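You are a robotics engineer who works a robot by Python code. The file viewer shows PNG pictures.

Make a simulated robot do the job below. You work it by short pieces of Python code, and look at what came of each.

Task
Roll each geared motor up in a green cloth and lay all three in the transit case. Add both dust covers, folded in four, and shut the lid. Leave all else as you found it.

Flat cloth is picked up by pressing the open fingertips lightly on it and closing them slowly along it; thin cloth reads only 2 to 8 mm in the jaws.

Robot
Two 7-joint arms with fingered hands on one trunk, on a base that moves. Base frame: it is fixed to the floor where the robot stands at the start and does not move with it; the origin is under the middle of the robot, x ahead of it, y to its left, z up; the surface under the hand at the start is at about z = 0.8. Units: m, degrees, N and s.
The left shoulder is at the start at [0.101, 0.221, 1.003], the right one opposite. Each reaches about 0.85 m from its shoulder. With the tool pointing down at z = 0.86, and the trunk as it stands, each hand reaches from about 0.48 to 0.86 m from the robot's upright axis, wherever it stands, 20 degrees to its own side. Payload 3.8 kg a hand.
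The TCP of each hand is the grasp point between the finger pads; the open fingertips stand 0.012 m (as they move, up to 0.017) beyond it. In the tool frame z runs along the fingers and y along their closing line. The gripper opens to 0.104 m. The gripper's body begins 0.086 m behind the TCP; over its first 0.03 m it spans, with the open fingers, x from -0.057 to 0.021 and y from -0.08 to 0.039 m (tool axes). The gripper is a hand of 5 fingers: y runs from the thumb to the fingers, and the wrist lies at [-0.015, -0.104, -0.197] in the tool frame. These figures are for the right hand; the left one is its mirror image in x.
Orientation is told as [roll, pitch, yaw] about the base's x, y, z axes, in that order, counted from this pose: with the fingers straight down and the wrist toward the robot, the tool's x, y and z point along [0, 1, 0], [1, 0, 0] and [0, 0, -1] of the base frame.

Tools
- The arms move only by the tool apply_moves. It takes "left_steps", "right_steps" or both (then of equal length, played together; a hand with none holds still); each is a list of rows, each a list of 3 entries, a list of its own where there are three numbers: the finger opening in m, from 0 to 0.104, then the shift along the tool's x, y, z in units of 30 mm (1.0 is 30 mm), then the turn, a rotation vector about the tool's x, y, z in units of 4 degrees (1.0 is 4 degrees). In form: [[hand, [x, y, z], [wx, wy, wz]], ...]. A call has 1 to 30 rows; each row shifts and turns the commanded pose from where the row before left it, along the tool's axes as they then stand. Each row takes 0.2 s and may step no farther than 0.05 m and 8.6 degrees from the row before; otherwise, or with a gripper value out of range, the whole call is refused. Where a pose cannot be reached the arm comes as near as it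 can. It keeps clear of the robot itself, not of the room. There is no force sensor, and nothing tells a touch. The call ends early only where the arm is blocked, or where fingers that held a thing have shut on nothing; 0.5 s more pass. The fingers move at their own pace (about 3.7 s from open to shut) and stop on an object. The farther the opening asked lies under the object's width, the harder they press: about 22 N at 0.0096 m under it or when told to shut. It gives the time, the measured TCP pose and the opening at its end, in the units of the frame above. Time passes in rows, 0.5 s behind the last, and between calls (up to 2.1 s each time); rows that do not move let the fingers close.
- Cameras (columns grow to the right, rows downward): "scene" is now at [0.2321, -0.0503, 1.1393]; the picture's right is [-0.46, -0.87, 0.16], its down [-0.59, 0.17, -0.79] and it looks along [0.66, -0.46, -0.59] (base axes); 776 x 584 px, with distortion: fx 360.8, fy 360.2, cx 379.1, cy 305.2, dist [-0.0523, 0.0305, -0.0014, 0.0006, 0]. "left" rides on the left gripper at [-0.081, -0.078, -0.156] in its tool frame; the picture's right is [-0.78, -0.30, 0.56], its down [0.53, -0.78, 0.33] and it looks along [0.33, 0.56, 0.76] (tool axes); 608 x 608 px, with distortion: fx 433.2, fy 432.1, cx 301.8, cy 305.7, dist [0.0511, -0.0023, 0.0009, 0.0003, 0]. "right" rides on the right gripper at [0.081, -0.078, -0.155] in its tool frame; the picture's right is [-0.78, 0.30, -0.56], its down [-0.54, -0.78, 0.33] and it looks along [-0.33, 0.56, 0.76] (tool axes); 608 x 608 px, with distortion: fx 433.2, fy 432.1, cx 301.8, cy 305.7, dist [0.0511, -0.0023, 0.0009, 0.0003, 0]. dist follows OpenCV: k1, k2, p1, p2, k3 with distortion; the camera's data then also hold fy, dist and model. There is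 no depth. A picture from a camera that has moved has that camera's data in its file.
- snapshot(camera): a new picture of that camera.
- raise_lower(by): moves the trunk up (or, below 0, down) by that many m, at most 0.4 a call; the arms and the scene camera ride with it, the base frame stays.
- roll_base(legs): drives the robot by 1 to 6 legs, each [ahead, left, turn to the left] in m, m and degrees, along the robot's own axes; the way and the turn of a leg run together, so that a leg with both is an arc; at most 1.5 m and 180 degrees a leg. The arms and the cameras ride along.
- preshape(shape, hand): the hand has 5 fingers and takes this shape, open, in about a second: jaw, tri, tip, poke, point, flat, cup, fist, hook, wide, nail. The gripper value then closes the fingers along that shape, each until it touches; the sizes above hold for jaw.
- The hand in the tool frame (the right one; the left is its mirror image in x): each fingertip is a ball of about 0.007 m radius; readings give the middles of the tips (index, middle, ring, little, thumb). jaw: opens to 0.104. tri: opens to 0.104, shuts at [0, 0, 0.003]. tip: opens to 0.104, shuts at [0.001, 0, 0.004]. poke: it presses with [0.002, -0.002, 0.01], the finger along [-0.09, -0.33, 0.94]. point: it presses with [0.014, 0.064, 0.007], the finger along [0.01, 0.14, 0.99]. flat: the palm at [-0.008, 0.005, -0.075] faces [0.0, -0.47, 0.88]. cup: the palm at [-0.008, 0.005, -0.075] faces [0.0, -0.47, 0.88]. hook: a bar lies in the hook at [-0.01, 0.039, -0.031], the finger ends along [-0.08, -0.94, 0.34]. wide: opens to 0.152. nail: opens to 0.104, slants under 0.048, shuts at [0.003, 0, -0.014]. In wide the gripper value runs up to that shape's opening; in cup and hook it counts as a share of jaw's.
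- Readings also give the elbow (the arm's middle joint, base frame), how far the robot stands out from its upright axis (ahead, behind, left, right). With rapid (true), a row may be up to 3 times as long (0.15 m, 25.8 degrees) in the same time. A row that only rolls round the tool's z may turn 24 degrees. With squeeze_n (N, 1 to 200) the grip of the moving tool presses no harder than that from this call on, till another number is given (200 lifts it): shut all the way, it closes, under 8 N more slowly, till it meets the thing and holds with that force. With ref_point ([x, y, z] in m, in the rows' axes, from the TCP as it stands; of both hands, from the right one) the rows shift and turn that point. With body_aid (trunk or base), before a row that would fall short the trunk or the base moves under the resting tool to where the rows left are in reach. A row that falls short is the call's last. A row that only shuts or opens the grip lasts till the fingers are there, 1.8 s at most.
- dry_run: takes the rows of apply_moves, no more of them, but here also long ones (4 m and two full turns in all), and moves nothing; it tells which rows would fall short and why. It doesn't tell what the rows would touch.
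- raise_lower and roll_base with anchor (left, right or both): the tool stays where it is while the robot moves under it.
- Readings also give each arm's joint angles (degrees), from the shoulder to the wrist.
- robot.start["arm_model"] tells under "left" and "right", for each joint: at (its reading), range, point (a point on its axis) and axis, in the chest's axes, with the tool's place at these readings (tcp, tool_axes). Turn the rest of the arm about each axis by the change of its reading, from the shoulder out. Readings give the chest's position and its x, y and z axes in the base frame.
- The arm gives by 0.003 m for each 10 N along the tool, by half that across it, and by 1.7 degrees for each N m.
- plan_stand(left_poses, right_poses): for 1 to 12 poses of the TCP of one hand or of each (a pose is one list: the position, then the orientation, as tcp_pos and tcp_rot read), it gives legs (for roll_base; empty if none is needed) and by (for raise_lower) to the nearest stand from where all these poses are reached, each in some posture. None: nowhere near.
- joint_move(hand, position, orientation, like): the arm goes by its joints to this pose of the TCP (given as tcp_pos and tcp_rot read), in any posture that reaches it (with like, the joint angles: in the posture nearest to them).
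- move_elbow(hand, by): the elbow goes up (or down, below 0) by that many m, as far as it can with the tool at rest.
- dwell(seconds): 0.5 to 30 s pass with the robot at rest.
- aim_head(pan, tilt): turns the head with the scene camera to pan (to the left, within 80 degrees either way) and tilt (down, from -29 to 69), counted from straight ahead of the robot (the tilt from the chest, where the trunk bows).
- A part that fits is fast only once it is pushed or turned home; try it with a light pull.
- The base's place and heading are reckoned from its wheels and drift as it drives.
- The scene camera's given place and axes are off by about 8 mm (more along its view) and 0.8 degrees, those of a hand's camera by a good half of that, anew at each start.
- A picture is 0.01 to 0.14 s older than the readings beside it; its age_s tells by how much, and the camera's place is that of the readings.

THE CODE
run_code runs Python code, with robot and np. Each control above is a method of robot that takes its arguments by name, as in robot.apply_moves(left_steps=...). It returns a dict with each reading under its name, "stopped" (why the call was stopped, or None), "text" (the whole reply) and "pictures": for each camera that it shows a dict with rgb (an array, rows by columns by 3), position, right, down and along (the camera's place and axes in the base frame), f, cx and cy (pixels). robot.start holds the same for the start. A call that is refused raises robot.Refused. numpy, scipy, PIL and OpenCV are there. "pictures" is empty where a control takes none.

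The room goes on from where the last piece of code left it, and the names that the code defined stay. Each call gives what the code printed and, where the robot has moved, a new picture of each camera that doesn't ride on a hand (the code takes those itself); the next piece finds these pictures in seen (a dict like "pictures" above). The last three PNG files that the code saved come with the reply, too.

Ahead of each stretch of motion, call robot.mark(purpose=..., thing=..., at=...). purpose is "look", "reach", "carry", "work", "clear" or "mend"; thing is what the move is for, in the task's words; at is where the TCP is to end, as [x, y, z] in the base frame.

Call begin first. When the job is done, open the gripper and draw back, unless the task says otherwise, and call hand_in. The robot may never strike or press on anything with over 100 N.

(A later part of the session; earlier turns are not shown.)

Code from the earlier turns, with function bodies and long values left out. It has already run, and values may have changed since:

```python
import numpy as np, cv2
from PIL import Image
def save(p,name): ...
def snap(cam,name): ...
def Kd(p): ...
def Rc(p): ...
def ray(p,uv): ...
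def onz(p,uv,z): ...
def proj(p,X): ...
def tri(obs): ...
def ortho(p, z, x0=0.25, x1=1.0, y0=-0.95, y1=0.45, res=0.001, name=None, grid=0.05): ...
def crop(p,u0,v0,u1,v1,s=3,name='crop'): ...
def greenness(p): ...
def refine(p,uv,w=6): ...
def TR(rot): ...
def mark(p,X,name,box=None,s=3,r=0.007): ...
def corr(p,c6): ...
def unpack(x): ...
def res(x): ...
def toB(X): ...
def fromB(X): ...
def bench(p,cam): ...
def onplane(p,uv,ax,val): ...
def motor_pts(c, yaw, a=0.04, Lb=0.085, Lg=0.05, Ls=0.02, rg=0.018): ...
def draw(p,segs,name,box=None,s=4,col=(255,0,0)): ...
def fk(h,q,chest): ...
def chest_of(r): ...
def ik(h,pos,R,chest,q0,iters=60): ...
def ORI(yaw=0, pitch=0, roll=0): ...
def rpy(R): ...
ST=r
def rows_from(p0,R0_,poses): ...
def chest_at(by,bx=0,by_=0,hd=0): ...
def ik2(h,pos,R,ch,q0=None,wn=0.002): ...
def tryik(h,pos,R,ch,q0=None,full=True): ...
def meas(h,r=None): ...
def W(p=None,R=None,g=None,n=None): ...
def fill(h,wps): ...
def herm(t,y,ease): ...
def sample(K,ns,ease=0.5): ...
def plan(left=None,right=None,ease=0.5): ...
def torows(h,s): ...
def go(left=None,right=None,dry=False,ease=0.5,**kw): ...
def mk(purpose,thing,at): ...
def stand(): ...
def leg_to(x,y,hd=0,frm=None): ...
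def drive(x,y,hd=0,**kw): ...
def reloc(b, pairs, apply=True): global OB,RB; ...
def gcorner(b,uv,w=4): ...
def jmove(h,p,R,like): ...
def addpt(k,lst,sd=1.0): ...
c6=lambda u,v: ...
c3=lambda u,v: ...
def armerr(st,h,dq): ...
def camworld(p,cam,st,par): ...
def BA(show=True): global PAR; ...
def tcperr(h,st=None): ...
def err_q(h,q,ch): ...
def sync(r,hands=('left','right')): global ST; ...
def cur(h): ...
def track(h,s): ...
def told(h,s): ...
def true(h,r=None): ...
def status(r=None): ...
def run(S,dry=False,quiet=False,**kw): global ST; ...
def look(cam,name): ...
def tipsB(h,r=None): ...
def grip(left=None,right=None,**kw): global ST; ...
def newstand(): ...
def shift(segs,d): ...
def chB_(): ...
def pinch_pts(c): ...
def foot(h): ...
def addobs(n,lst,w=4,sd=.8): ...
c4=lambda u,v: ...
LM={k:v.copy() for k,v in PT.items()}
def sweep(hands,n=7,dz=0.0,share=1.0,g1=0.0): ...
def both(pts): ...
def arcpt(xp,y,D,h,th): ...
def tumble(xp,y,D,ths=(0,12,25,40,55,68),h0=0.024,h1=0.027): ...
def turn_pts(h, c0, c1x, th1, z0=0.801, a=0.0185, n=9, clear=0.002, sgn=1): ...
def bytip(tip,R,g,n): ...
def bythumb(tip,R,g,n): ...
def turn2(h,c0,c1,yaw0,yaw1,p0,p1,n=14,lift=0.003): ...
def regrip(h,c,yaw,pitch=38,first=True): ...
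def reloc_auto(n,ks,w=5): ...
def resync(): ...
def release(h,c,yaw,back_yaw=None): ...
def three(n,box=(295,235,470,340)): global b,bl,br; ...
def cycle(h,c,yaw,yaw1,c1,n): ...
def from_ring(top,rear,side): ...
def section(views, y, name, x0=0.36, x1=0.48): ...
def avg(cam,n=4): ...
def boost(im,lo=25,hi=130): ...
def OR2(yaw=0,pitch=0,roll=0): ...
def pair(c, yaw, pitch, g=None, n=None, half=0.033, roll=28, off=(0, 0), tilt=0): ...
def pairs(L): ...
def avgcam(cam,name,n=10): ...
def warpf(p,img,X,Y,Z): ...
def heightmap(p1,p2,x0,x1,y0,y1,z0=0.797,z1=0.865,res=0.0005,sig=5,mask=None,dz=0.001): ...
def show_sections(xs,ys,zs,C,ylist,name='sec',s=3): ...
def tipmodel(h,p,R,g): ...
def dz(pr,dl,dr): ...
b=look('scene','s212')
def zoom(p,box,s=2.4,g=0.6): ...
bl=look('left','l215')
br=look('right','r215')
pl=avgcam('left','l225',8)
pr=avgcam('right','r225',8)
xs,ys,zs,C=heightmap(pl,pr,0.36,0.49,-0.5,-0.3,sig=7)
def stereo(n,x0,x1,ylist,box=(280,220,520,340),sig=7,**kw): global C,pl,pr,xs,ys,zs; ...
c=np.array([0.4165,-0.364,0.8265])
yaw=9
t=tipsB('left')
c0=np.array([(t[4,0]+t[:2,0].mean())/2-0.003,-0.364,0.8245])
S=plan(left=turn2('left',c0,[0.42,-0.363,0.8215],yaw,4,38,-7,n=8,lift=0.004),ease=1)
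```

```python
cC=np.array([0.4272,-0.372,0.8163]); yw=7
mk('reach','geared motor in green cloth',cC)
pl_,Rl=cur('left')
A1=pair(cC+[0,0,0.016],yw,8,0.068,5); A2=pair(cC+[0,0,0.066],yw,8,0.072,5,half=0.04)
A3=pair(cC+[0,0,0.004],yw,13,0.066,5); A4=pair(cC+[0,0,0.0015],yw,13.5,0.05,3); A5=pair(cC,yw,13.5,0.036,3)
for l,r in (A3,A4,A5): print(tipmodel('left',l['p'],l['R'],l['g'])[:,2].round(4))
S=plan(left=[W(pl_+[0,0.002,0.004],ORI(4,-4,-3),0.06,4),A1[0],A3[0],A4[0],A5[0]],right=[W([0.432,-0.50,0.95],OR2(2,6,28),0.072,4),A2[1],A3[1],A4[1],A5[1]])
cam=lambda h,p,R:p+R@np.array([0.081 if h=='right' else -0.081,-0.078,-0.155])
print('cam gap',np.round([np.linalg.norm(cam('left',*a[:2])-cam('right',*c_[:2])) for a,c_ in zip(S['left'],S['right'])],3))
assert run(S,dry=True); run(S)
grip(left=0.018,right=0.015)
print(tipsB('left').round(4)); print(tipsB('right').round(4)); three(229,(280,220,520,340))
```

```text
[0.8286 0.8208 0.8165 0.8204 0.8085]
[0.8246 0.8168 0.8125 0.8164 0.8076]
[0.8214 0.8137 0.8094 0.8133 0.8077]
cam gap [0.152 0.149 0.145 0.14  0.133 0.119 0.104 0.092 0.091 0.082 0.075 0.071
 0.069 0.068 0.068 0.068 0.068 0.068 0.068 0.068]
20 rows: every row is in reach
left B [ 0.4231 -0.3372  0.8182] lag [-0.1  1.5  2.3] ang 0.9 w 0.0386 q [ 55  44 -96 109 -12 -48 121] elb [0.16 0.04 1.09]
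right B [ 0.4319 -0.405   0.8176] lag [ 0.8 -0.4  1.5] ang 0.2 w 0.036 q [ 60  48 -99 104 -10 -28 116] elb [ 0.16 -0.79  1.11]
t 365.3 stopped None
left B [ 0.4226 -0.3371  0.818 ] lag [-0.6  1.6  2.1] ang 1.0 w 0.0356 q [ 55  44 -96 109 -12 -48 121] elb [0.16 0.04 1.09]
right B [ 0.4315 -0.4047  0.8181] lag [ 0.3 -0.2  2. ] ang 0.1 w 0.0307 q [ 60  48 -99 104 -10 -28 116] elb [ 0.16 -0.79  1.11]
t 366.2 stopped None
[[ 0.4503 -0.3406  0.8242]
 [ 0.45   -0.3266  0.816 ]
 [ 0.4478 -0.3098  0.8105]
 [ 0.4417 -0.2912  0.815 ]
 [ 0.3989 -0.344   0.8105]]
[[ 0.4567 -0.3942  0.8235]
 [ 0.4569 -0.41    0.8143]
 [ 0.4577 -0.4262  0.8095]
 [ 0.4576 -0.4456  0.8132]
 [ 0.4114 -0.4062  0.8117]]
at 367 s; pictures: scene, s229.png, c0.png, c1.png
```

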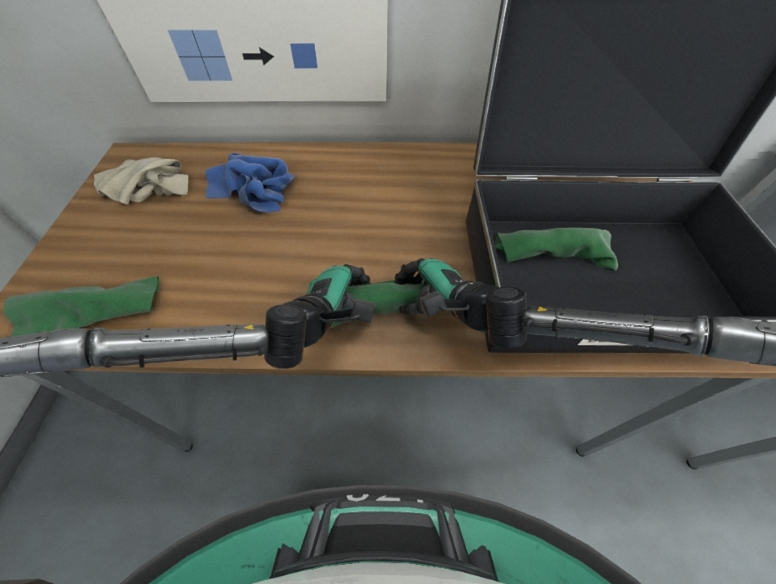

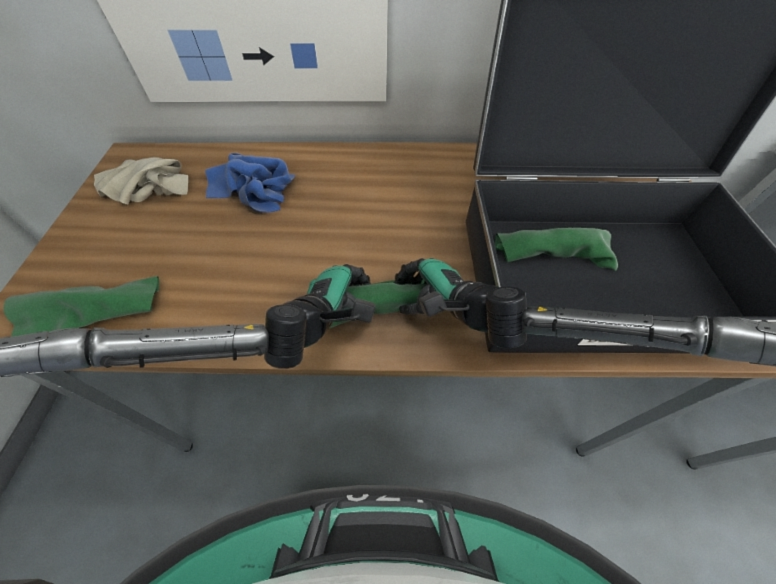

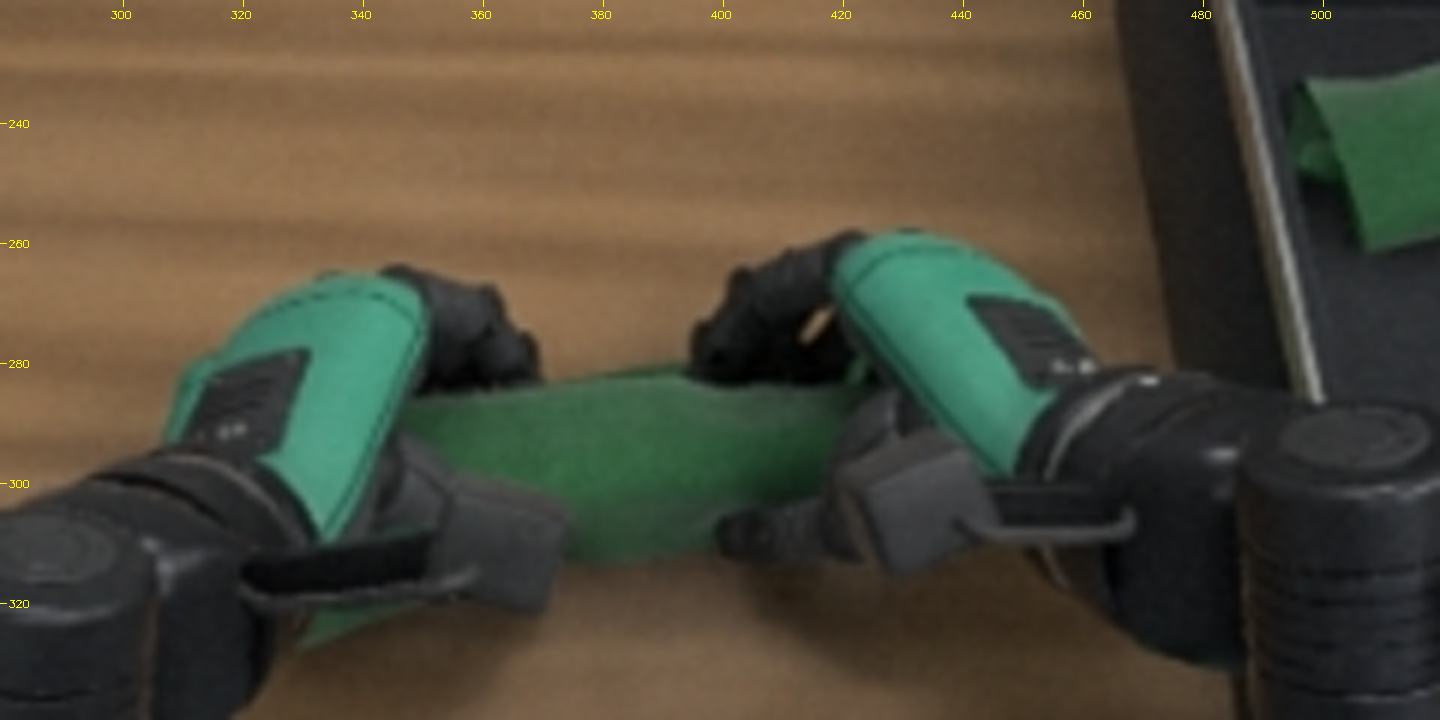

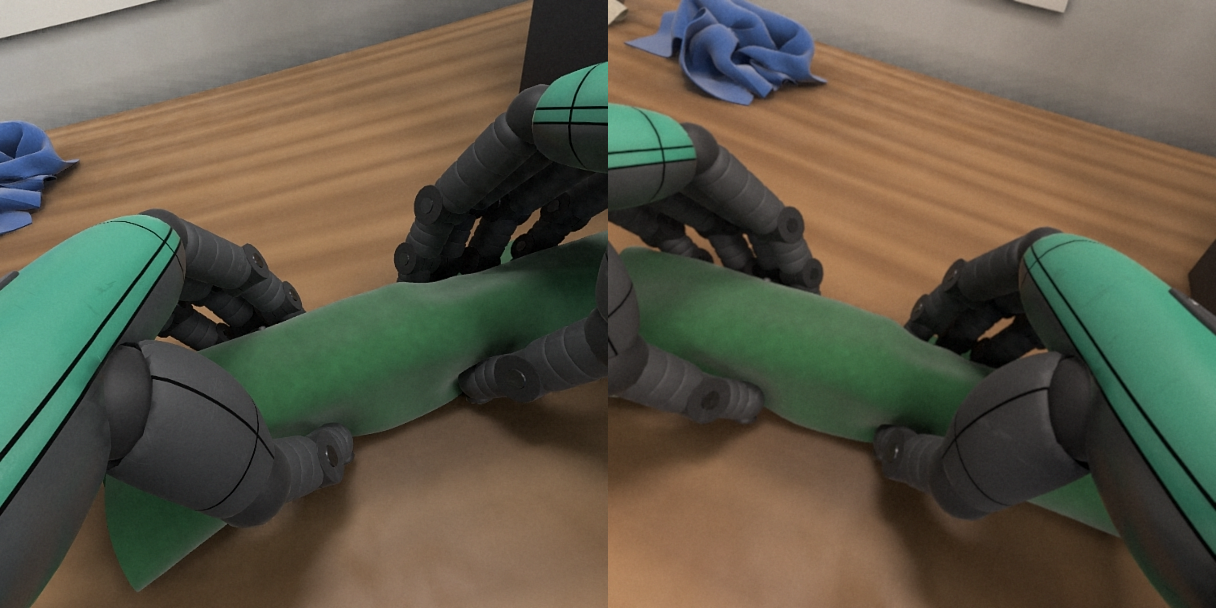

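```python
mk('carry','geared motor in green cloth',[0.49,-0.722,0.83])
S=plan(**pairs([pair(cC+[0,0,0.024],yw,13.5,None,5)]),ease=1); run(S)
assert ST['left_width']>0.026 and ST['right_width']>0.0145
S=plan(**pairs([pair([0.445,-0.371,0.915],5,12,None,5),pair([0.52,-0.367,1.01],0,8,None,7)])); assert run(S,dry=True); run(S)
print(tipsB('left').round(4)); print(tipsB('right').round(4)); three(230,(280,120,500,260))
```

```text
left B [ 0.4225 -0.337   0.8385] lag [-0.6  1.7 -1.4] ang 0.9 w 0.031 q [ 58  46 -96 112  -9 -50 120] elb [0.16 0.04 1.1 ]
right B [ 0.4317 -0.4044  0.8406] lag [0.5 0.2 0.5] ang 0.3 w 0.0271 q [  63   50 -100  108   -5  -30  113] elb [ 0.16 -0.79  1.12]
t 368.6 stopped None
12 rows: every row is in reach
left B [ 0.5181 -0.3324  1.0106] lag [-1.9  1.4  0.7] ang 0.9 w 0.0304 q [ 87  46 -93 106  45 -43  87] elb [0.21 0.05 1.2 ]
right B [ 0.5208 -0.4003  1.0096] lag [ 0.8 -0.5 -0.1] ang 0.2 w 0.0234 q [  95   45 -103  105   46  -38   92] elb [ 0.21 -0.78  1.23]
t 371.7 stopped None
[[ 0.5438 -0.3403  1.0143]
 [ 0.5432 -0.3246  1.0057]
 [ 0.5421 -0.3079  1.0015]
 [ 0.5383 -0.289   1.0051]
 [ 0.4923 -0.3356  1.005 ]]
[[ 0.5459 -0.3919  1.0112]
 [ 0.5409 -0.4083  1.0029]
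 [ 0.5337 -0.4246  0.9989]
 [ 0.538  -0.4436  1.0025]
 [ 0.503  -0.3998  1.0046]]
at 373 s; pictures: scene, s230.png, c0.png, c1.png
```

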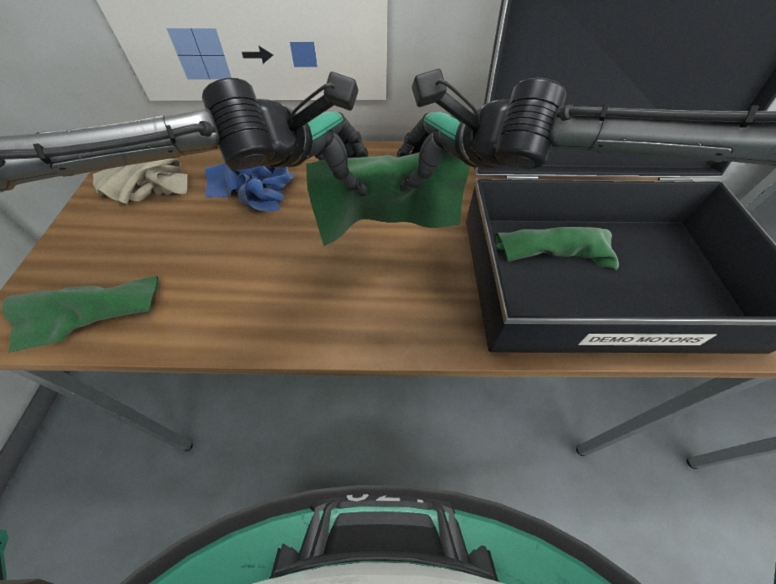

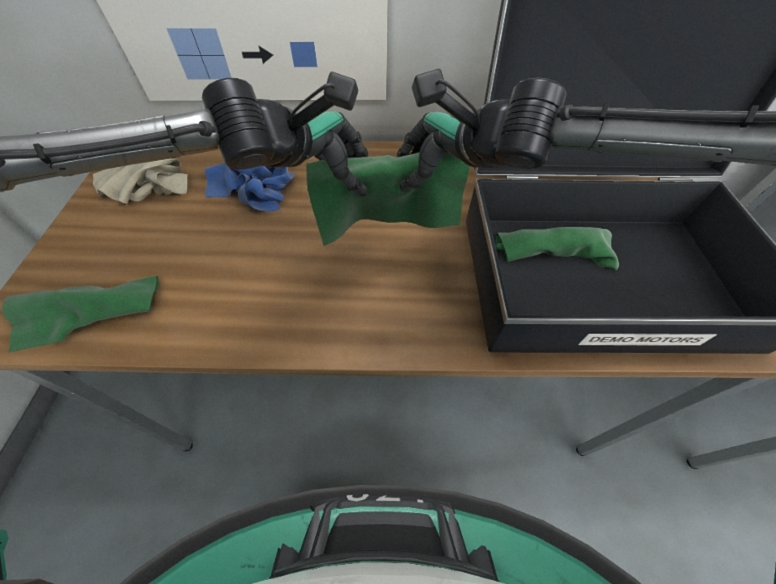

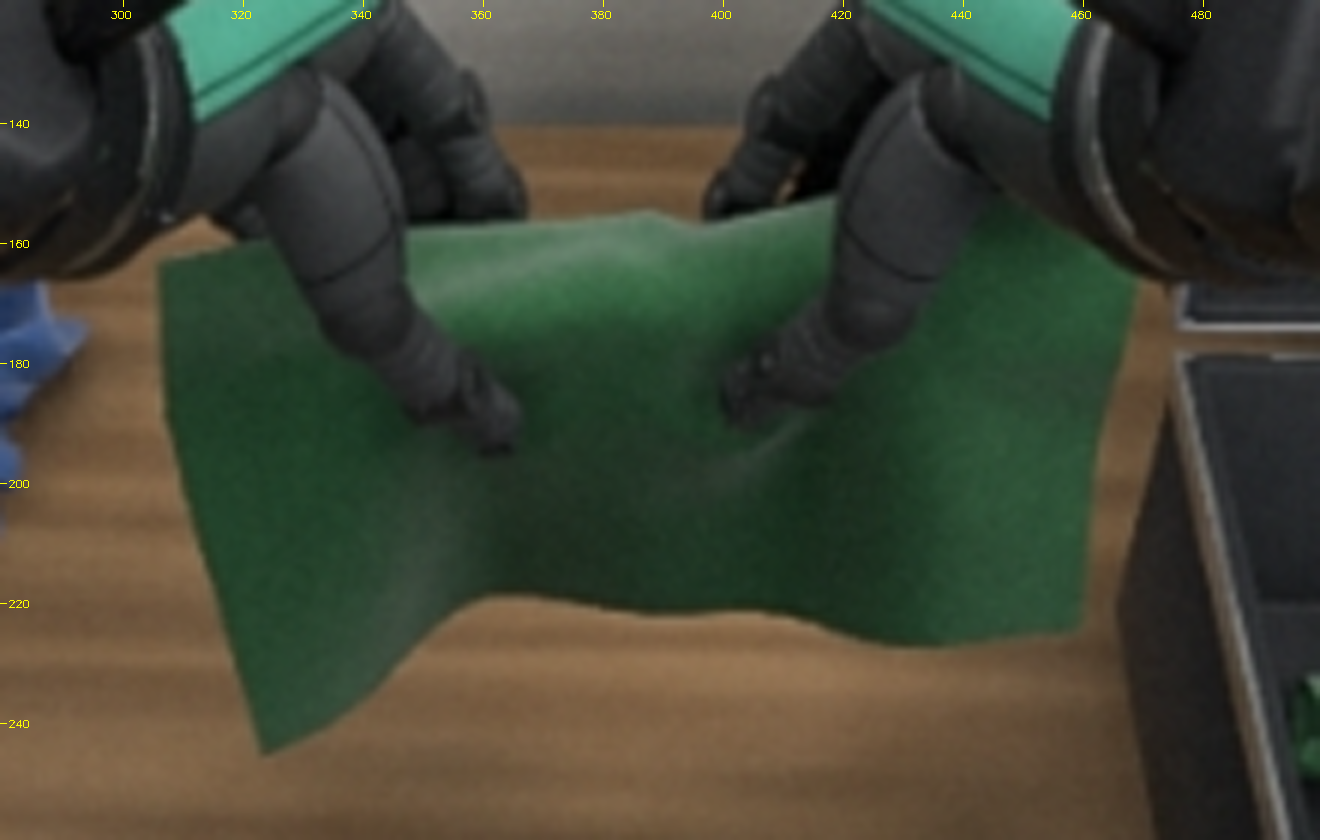

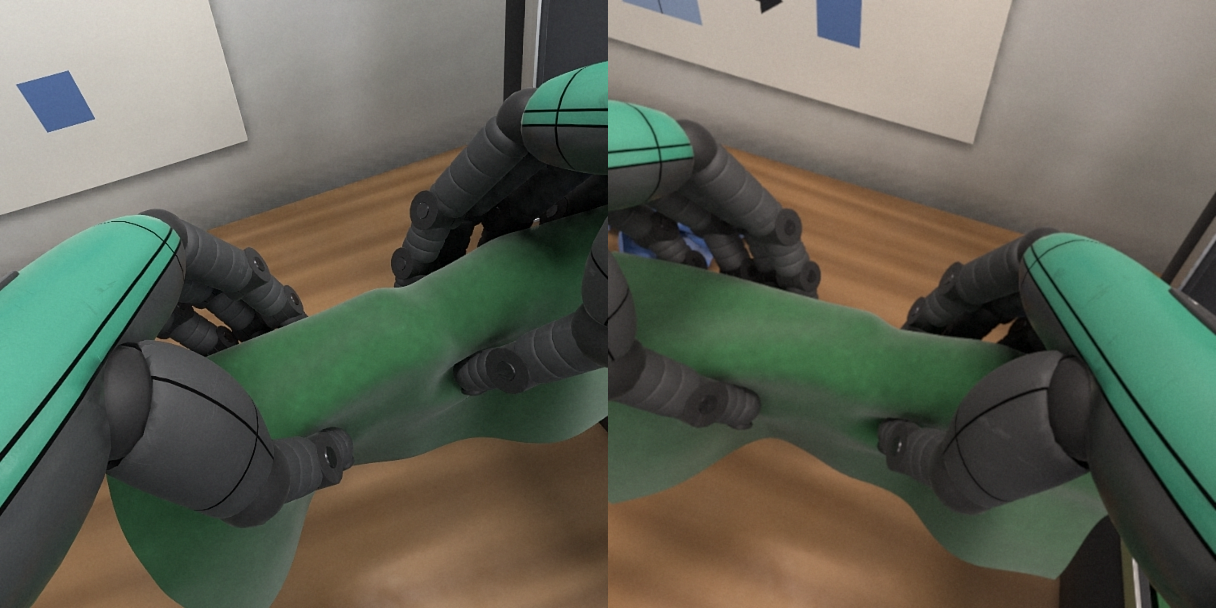

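```python
print(tri([(b,np.array([459.5,223.5])),(br,np.array([450,578.]))]))
for x in (0.44,0.46,0.48):
    v=ray(b,np.array([323.5,245.]))[0]; t=(x-b['position'][0])/v[0]; P=b['position']+t*v; print(P.round(3),proj(bl,P).round())
YC2=-0.714
Lp=[pair([0.50,-0.55,1.02],0,2,None,6),pair([0.50,YC2+0.01,0.99],0,-4,None,6),pair([0.503,YC2,0.895],0,-12,None,5),pair([0.46,YC2,0.858],0,-22,None,4),dz(pair([0.425,YC2,0.843],0,-28,None,3),0,-0.002),dz(pair([0.405,YC2,0.8385],0,-30,None,3),0,-0.004)]
S=plan(**pairs(Lp)); run(S,dry=True)
for l,r in Lp: print(tryik('left',l['p'],l['R'],chB_(),ST['left_joint angles']),'|',tryik('right',r['p'],r['R'],chB_(),ST['right_joint angles']))
```

```text
(array([ 0.4925, -0.4929,  0.939 ]), [array([ 0.6, -0.2]), array([-2.1, -0.3])])
[ 0.44  -0.276  0.941] [258. 700.]
[ 0.46  -0.272  0.92 ] [250. 645.]
[ 0.48  -0.267  0.898] [245. 604.]
27 rows: left hand would fall short: row 14, 15, 16, 17, 18 (row 14: joint 2 at its end (1 is at the shoulder); short by 0.009 m and 1.0 degrees; the last pose is in reach with the trunk moved by -0.05 m; with body_aid the robot looks for a place from which the rows are in reach)
OK  m 36 q[ 75  13 -76  88  39 -64  87] elb[ 0.26 -0.11  1.14] | OK  m 38 q[ 64  69 -63 106  76 -45  45] elb[ 0.1  -0.85  1.18]
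OK  m  1 q[ 82 -22 -85  43  52 -53  83] elb[ 0.24 -0.28  1.18] | OK  m 56 q[ 72  76 -74  85 108 -48   9] elb[ 0.08 -0.86  1.2 ]
NO  m  1 q[ 74 -22 -90  36  56 -43  81] elb[ 0.23 -0.28  1.14] | OK  m 58 q[ 60  65 -67  70 106 -51   3] elb[ 0.12 -0.84  1.16]
NO  m  1 q[ 70 -22 -90  36  63 -46  79] elb[ 0.22 -0.28  1.13] | OK  m 57 q[ 55  64 -65  69 104 -58   7] elb[ 0.11 -0.84  1.15]
NO  m  1 q[ 69 -22 -90  38  66 -49  79] elb[ 0.22 -0.28  1.12] | OK  m 54 q[ 52  66 -65  72 103 -61   9] elb[ 0.1  -0.84  1.14]
NO  m  1 q[ 68 -22 -90  39  67 -50  80] elb[ 0.22 -0.28  1.11] | OK  m 56 q[ 56  69 -73  75 107 -59  10] elb[ 0.09 -0.85  1.15]
at 373 s; pictures: scene
```

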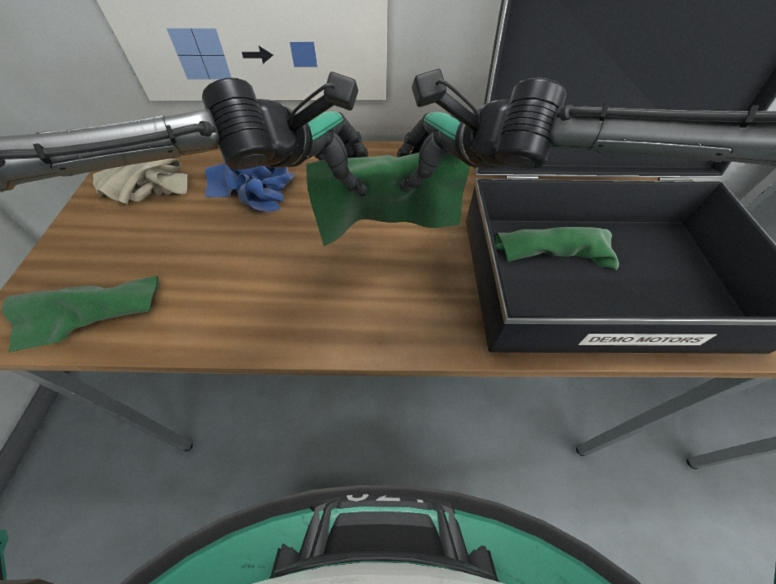

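```python
r=drive(-0.035,-0.565,0); status()
b=look('scene','s231'); print(proj(b,LM['Knl']),proj(b,LM['Knr']),proj(b,LM['pbr']),proj(b,LM['pbl'])); three(231,(280,120,500,260))
```

```text
stand (array([-0.03574558, -0.56988165]), np.float64(-0.463724900964424)) None 379.4
left B [ 0.5272 -0.5363  1.0098] lag [0. 0. 0.] ang 0.0 w 0.03 q [ 87  46 -93 106  45 -43  86] elb [ 0.22 -0.16  1.2 ]
right B [ 0.5297 -0.6033  1.0096] lag [0. 0. 0.] ang 0.0 w 0.0208 q [  95   45 -103  105   46  -38   92] elb [ 0.22 -0.98  1.23]
t 379.4 stopped None
[370.12303071 355.86714551] [649.93062051 355.34392512] [302.53081466 101.04586075] [ 64.84692223 102.25553806]
at 381 s; pictures: scene, s231.png, c0.png, c1.png
```

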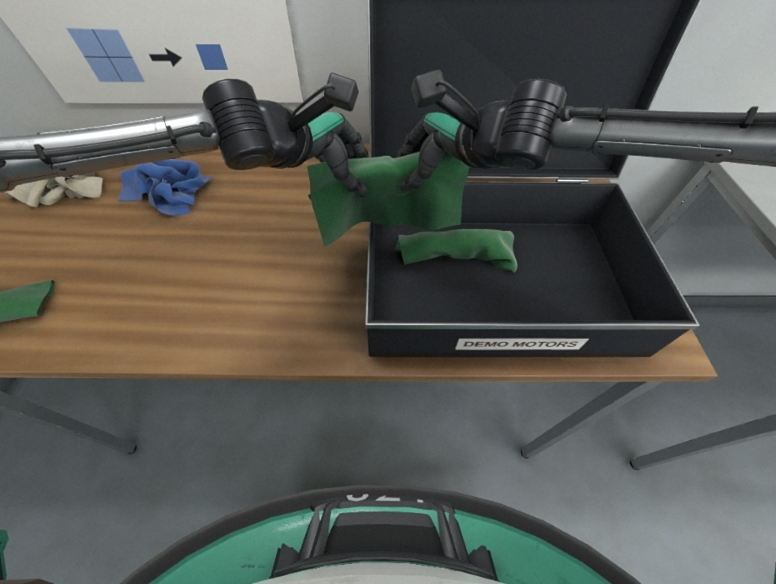

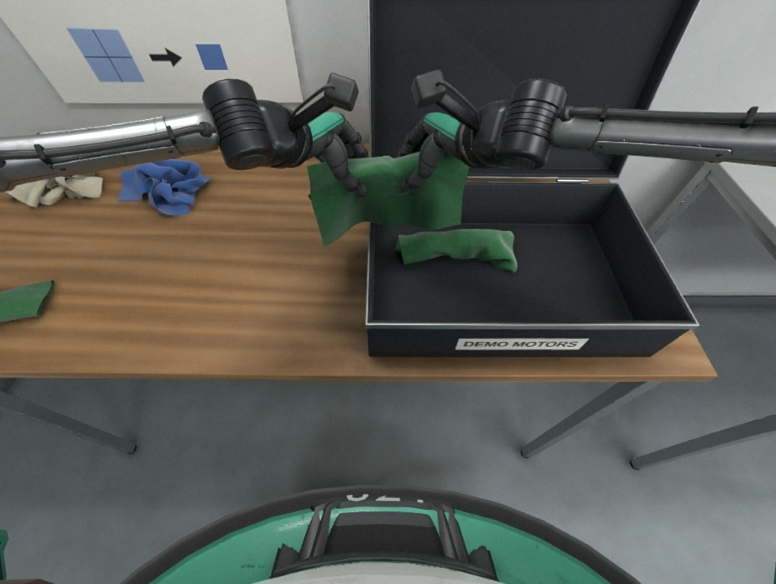

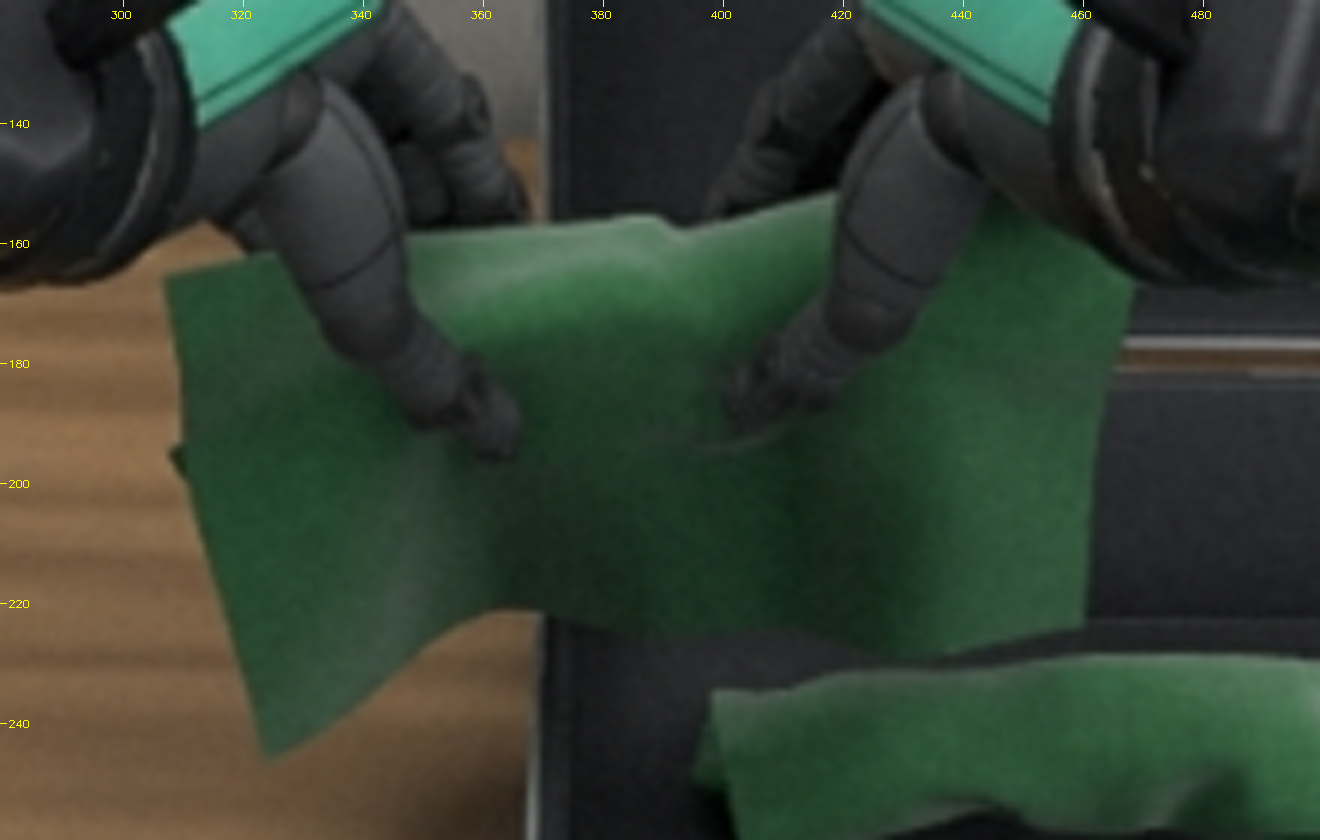

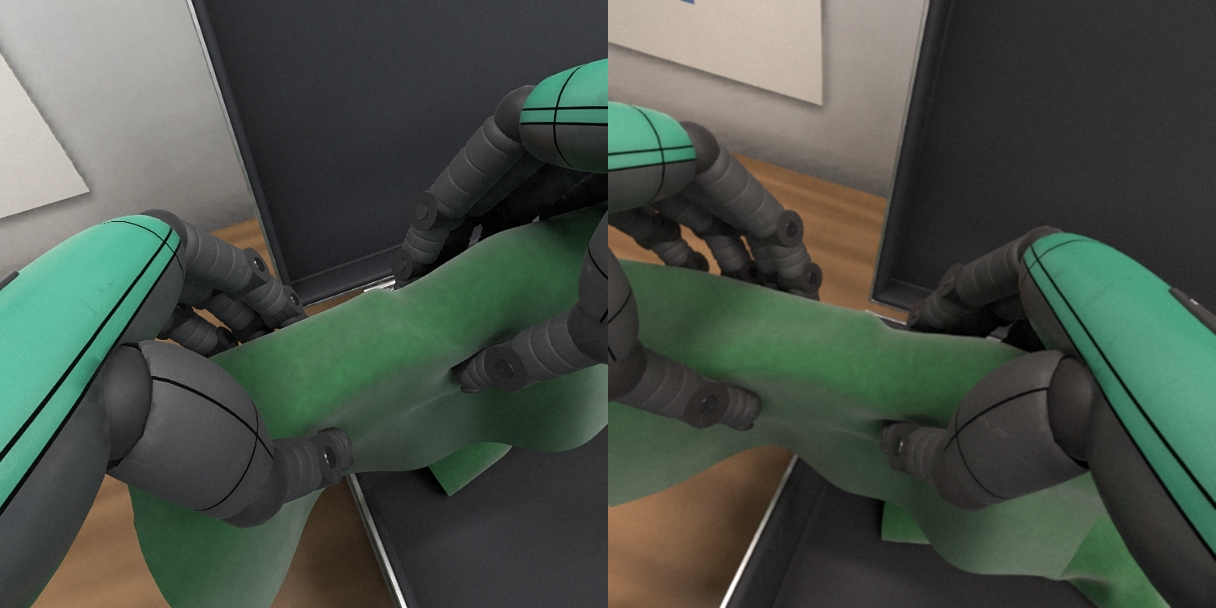

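```python
mk('carry','geared motor in green cloth',[0.407,YC2,0.838])
Lp=[pair([0.515,-0.66,1.01],0,2,None,4),pair([0.508,YC2,0.975],0,-4,None,4),pair([0.505,YC2,0.897],0,-12,None,4),pair([0.465,YC2,0.865],0,-21,None,4),dz(pair([0.43,YC2,0.849],0,-27,None,3),0,-0.002),dz(pair([0.407,YC2,0.842],0,-30,None,3),0,-0.005)]
S=plan(**pairs(Lp)); assert run(S,dry=True); run(S)
print(tipsB('left').round(4)); print(tipsB('right').round(4)); three(232,(360,220,580,360))
```

```text
22 rows: every row is in reach
left B [ 0.4077 -0.6799  0.8427] lag [0.6 0.8 0.9] ang 0.2 w 0.0271 q [ 73  18 -95  84  70 -53  86] elb [ 0.26 -0.29  1.13]
right B [ 0.4074 -0.7464  0.8366] lag [ 0.6  0.5 -0.1] ang 0.2 w 0.0201 q [  87   58 -114   96   98  -40   46] elb [ 0.17 -1.02  1.2 ]
t 385.9 stopped None
[[ 0.4288 -0.688   0.8291]
 [ 0.4217 -0.6722  0.8231]
 [ 0.4194 -0.6566  0.8204]
 [ 0.4181 -0.636   0.825 ]
 [ 0.3831 -0.6842  0.8531]]
[[ 0.4275 -0.738   0.8235]
 [ 0.4157 -0.7548  0.8215]
 [ 0.4098 -0.7704  0.8205]
 [ 0.4152 -0.7898  0.8211]
 [ 0.3921 -0.7467  0.8419]]
at 386 s; pictures: scene, s232.png, c0.png, c1.png
```

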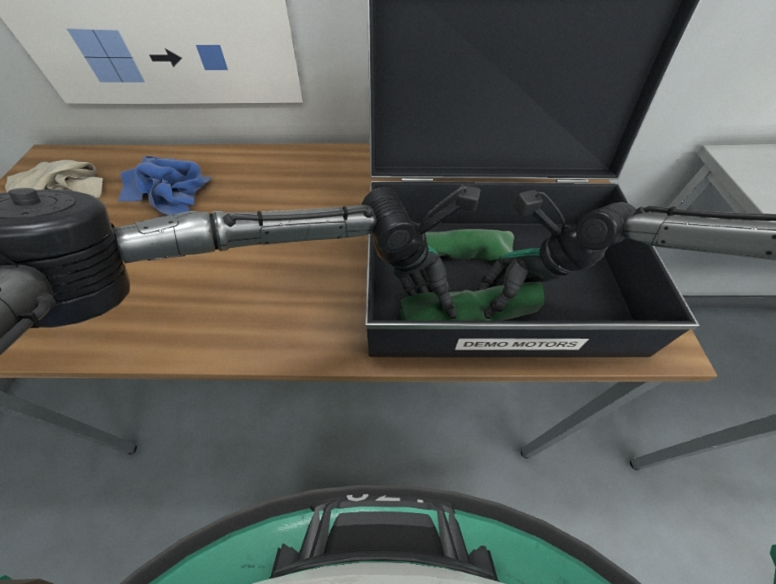

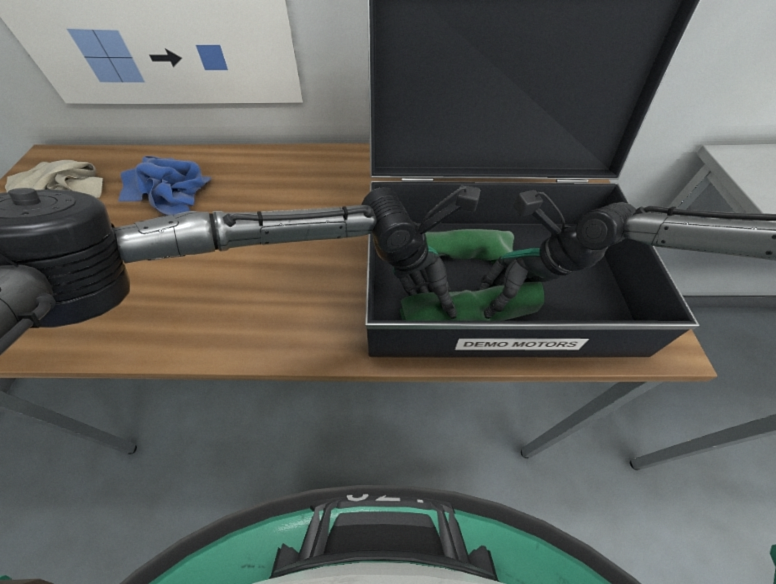

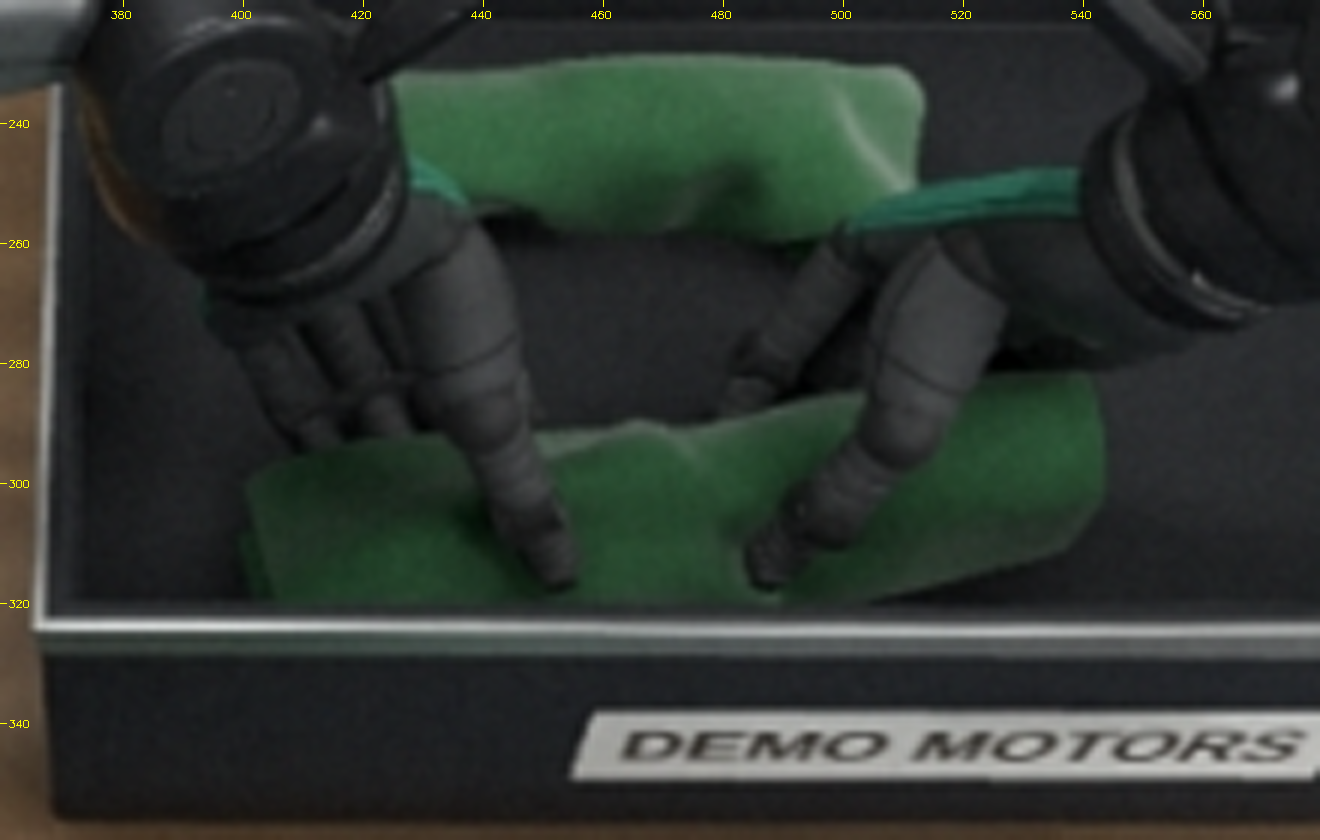

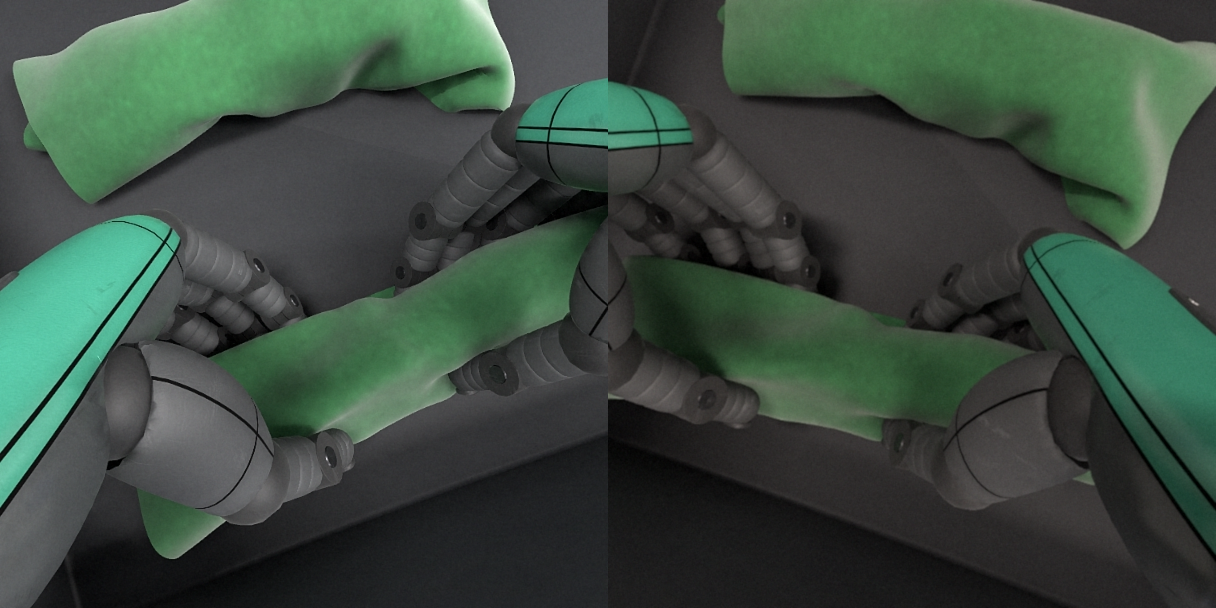

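```python
def byring(xl,xr,z,yc,pitch,g,n,half=0.033):
    l,r=pair([0,yc,0],0,pitch,g,n,half=half); out=[]
    for h,w,x in (('left',l,xl),('right',r,xr)):
        t=tipmodel(h,w['p'],w['R'],w['g']); w['p']=w['p']+[x-t[2,0],0,z-t[:,2].min()]; out.append(w)
    return tuple(out)
mk('clear','geared motor in green cloth',[0.42,YC2,0.95])
Lr=[byring(0.421,0.418,0.8175,YC2,-29,(0.036,0.03),2),byring(0.432,0.431,0.817,YC2,-25,(0.048,0.046),3),byring(0.449,0.451,0.8195,YC2,-18,0.062,4),byring(0.452,0.454,0.862,YC2,-12,0.066,4),pair([0.425,YC2+0.005,0.945],0,-4,0.07,4,half=0.04)]
for l,r in Lr: print(l['p'].round(4),r['p'].round(4))
S=plan(**pairs(Lr)); assert run(S,dry=True); run(S); three(233,(360,220,580,360))
```

```text
[ 0.4055 -0.681   0.8411] [ 0.4051 -0.747   0.8397]
[ 0.4095 -0.681   0.842 ] [ 0.4094 -0.747   0.8416]
[ 0.4169 -0.681   0.8437] [ 0.4189 -0.747   0.8437]
[ 0.4156 -0.681   0.8832] [ 0.4176 -0.747   0.8832]
[ 0.425 -0.669  0.945] [ 0.425 -0.749  0.945]
17 rows: every row is in reach
left B [ 0.424  -0.6684  0.9446] lag [-1.1  0.3 -0.2] ang 0.1 w 0.0677 q [ 82  27 -95 108  40 -58 106] elb [ 0.26 -0.24  1.17]
right B [ 0.4249 -0.7481  0.9456] lag [-0.1  0.9  0.7] ang 0.3 w 0.0719 q [  95   75 -112  119   66  -32   66] elb [ 0.1  -1.06  1.22]
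t 390.4 stopped None
at 390 s; pictures: scene, s233.png, c0.png, c1.png
```

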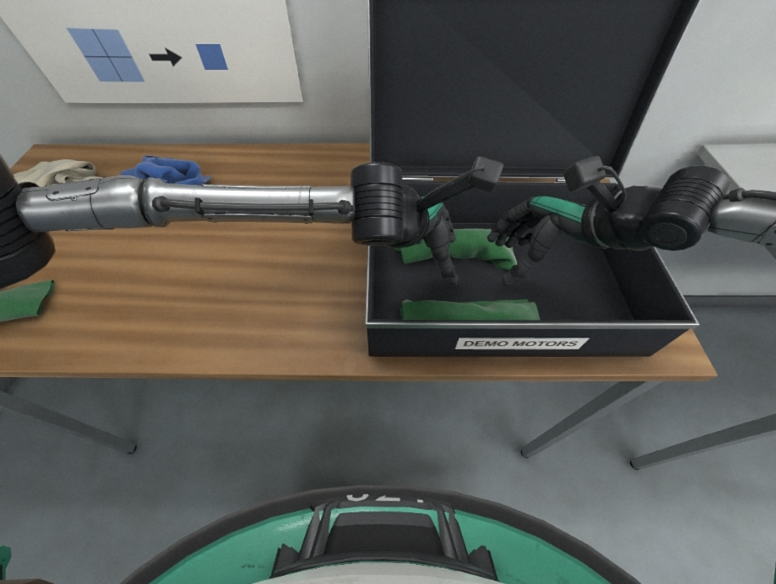

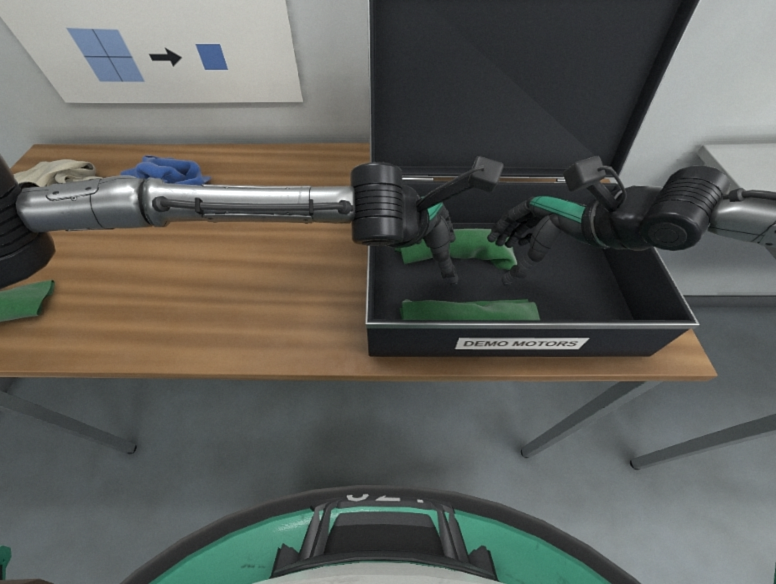

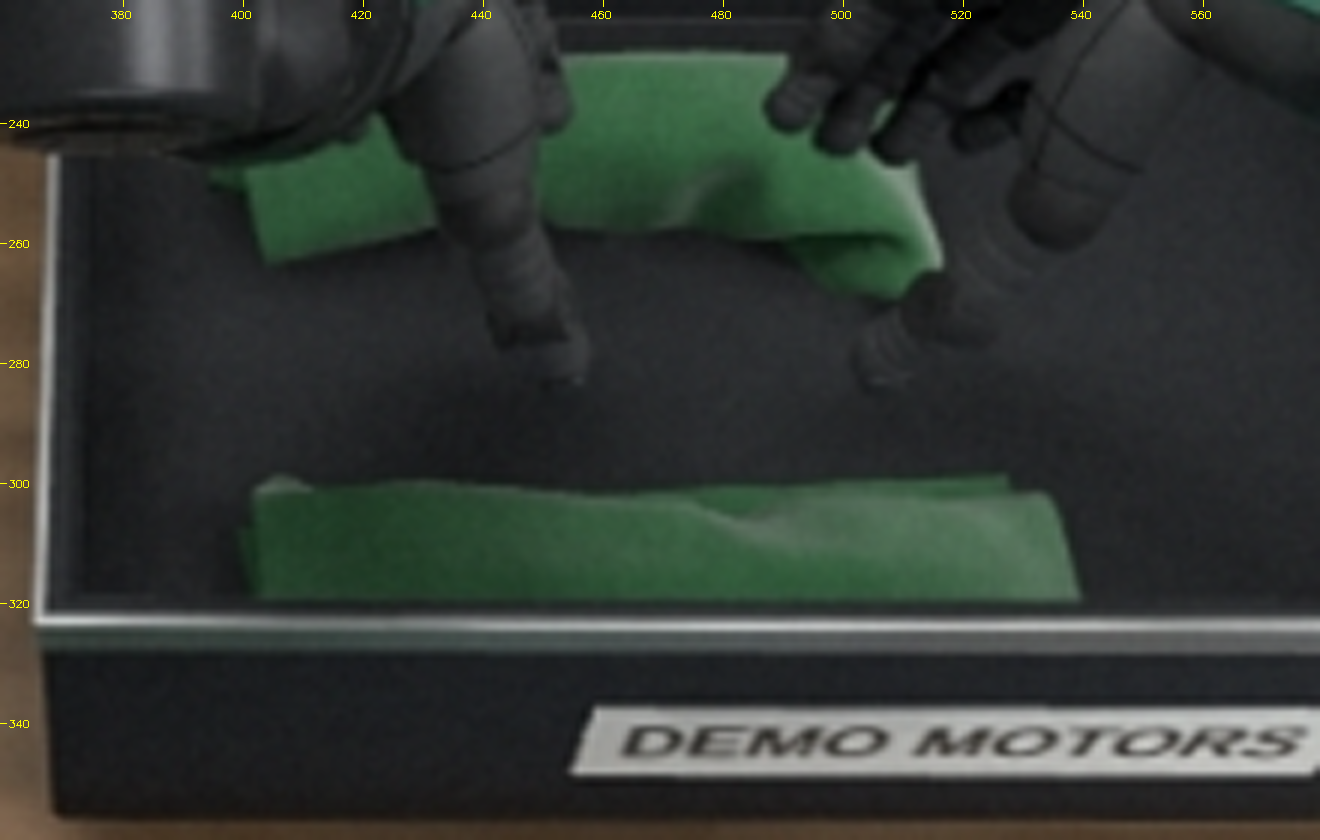

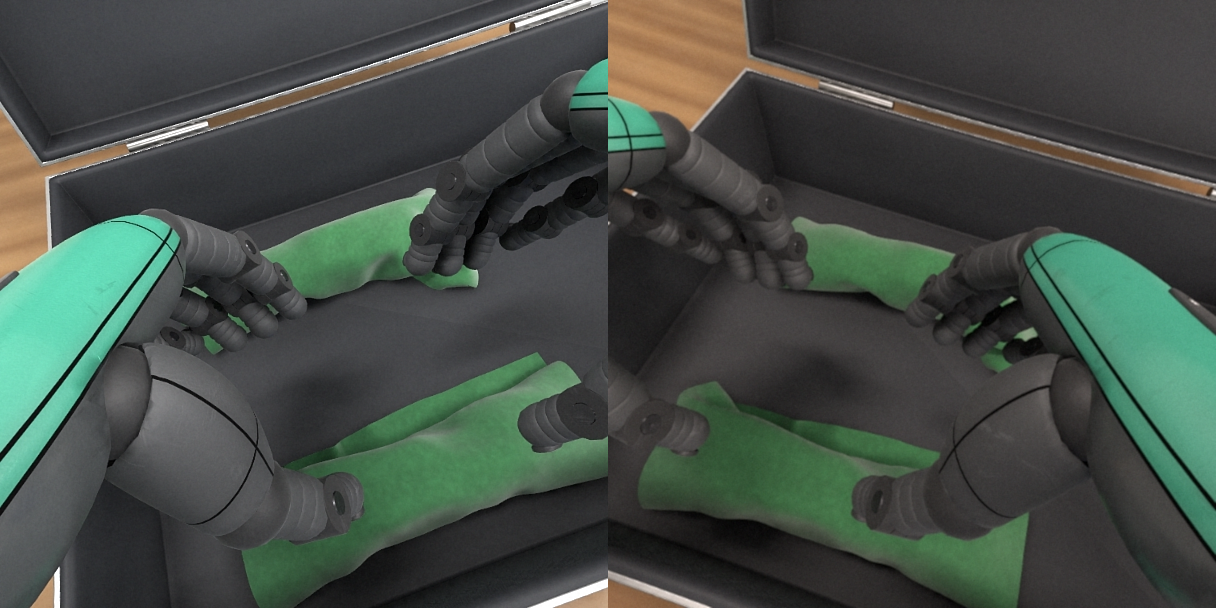

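```python
pl=avgcam('left','l234',8); pr=avgcam('right','r234',8)
xs,ys,zs,C=heightmap(pl,pr,0.34,0.47,-0.85,-0.58,z0=0.80,z1=0.87,sig=6)
show_sections(xs,ys,zs,C,[-0.66,-0.675,-0.69,-0.705,-0.72,-0.735,-0.75,-0.77,-0.79])
a=ortho(pl,0.825,0.33,0.65,-0.9,-0.55,0.0006); c_=ortho(pr,0.825,0.33,0.65,-0.9,-0.55,0.0006); Image.fromarray(np.hstack([a,c_])).save('o1.png')
```

```text
at 390 s; pictures: r234.png, sec.png, o1.png
```

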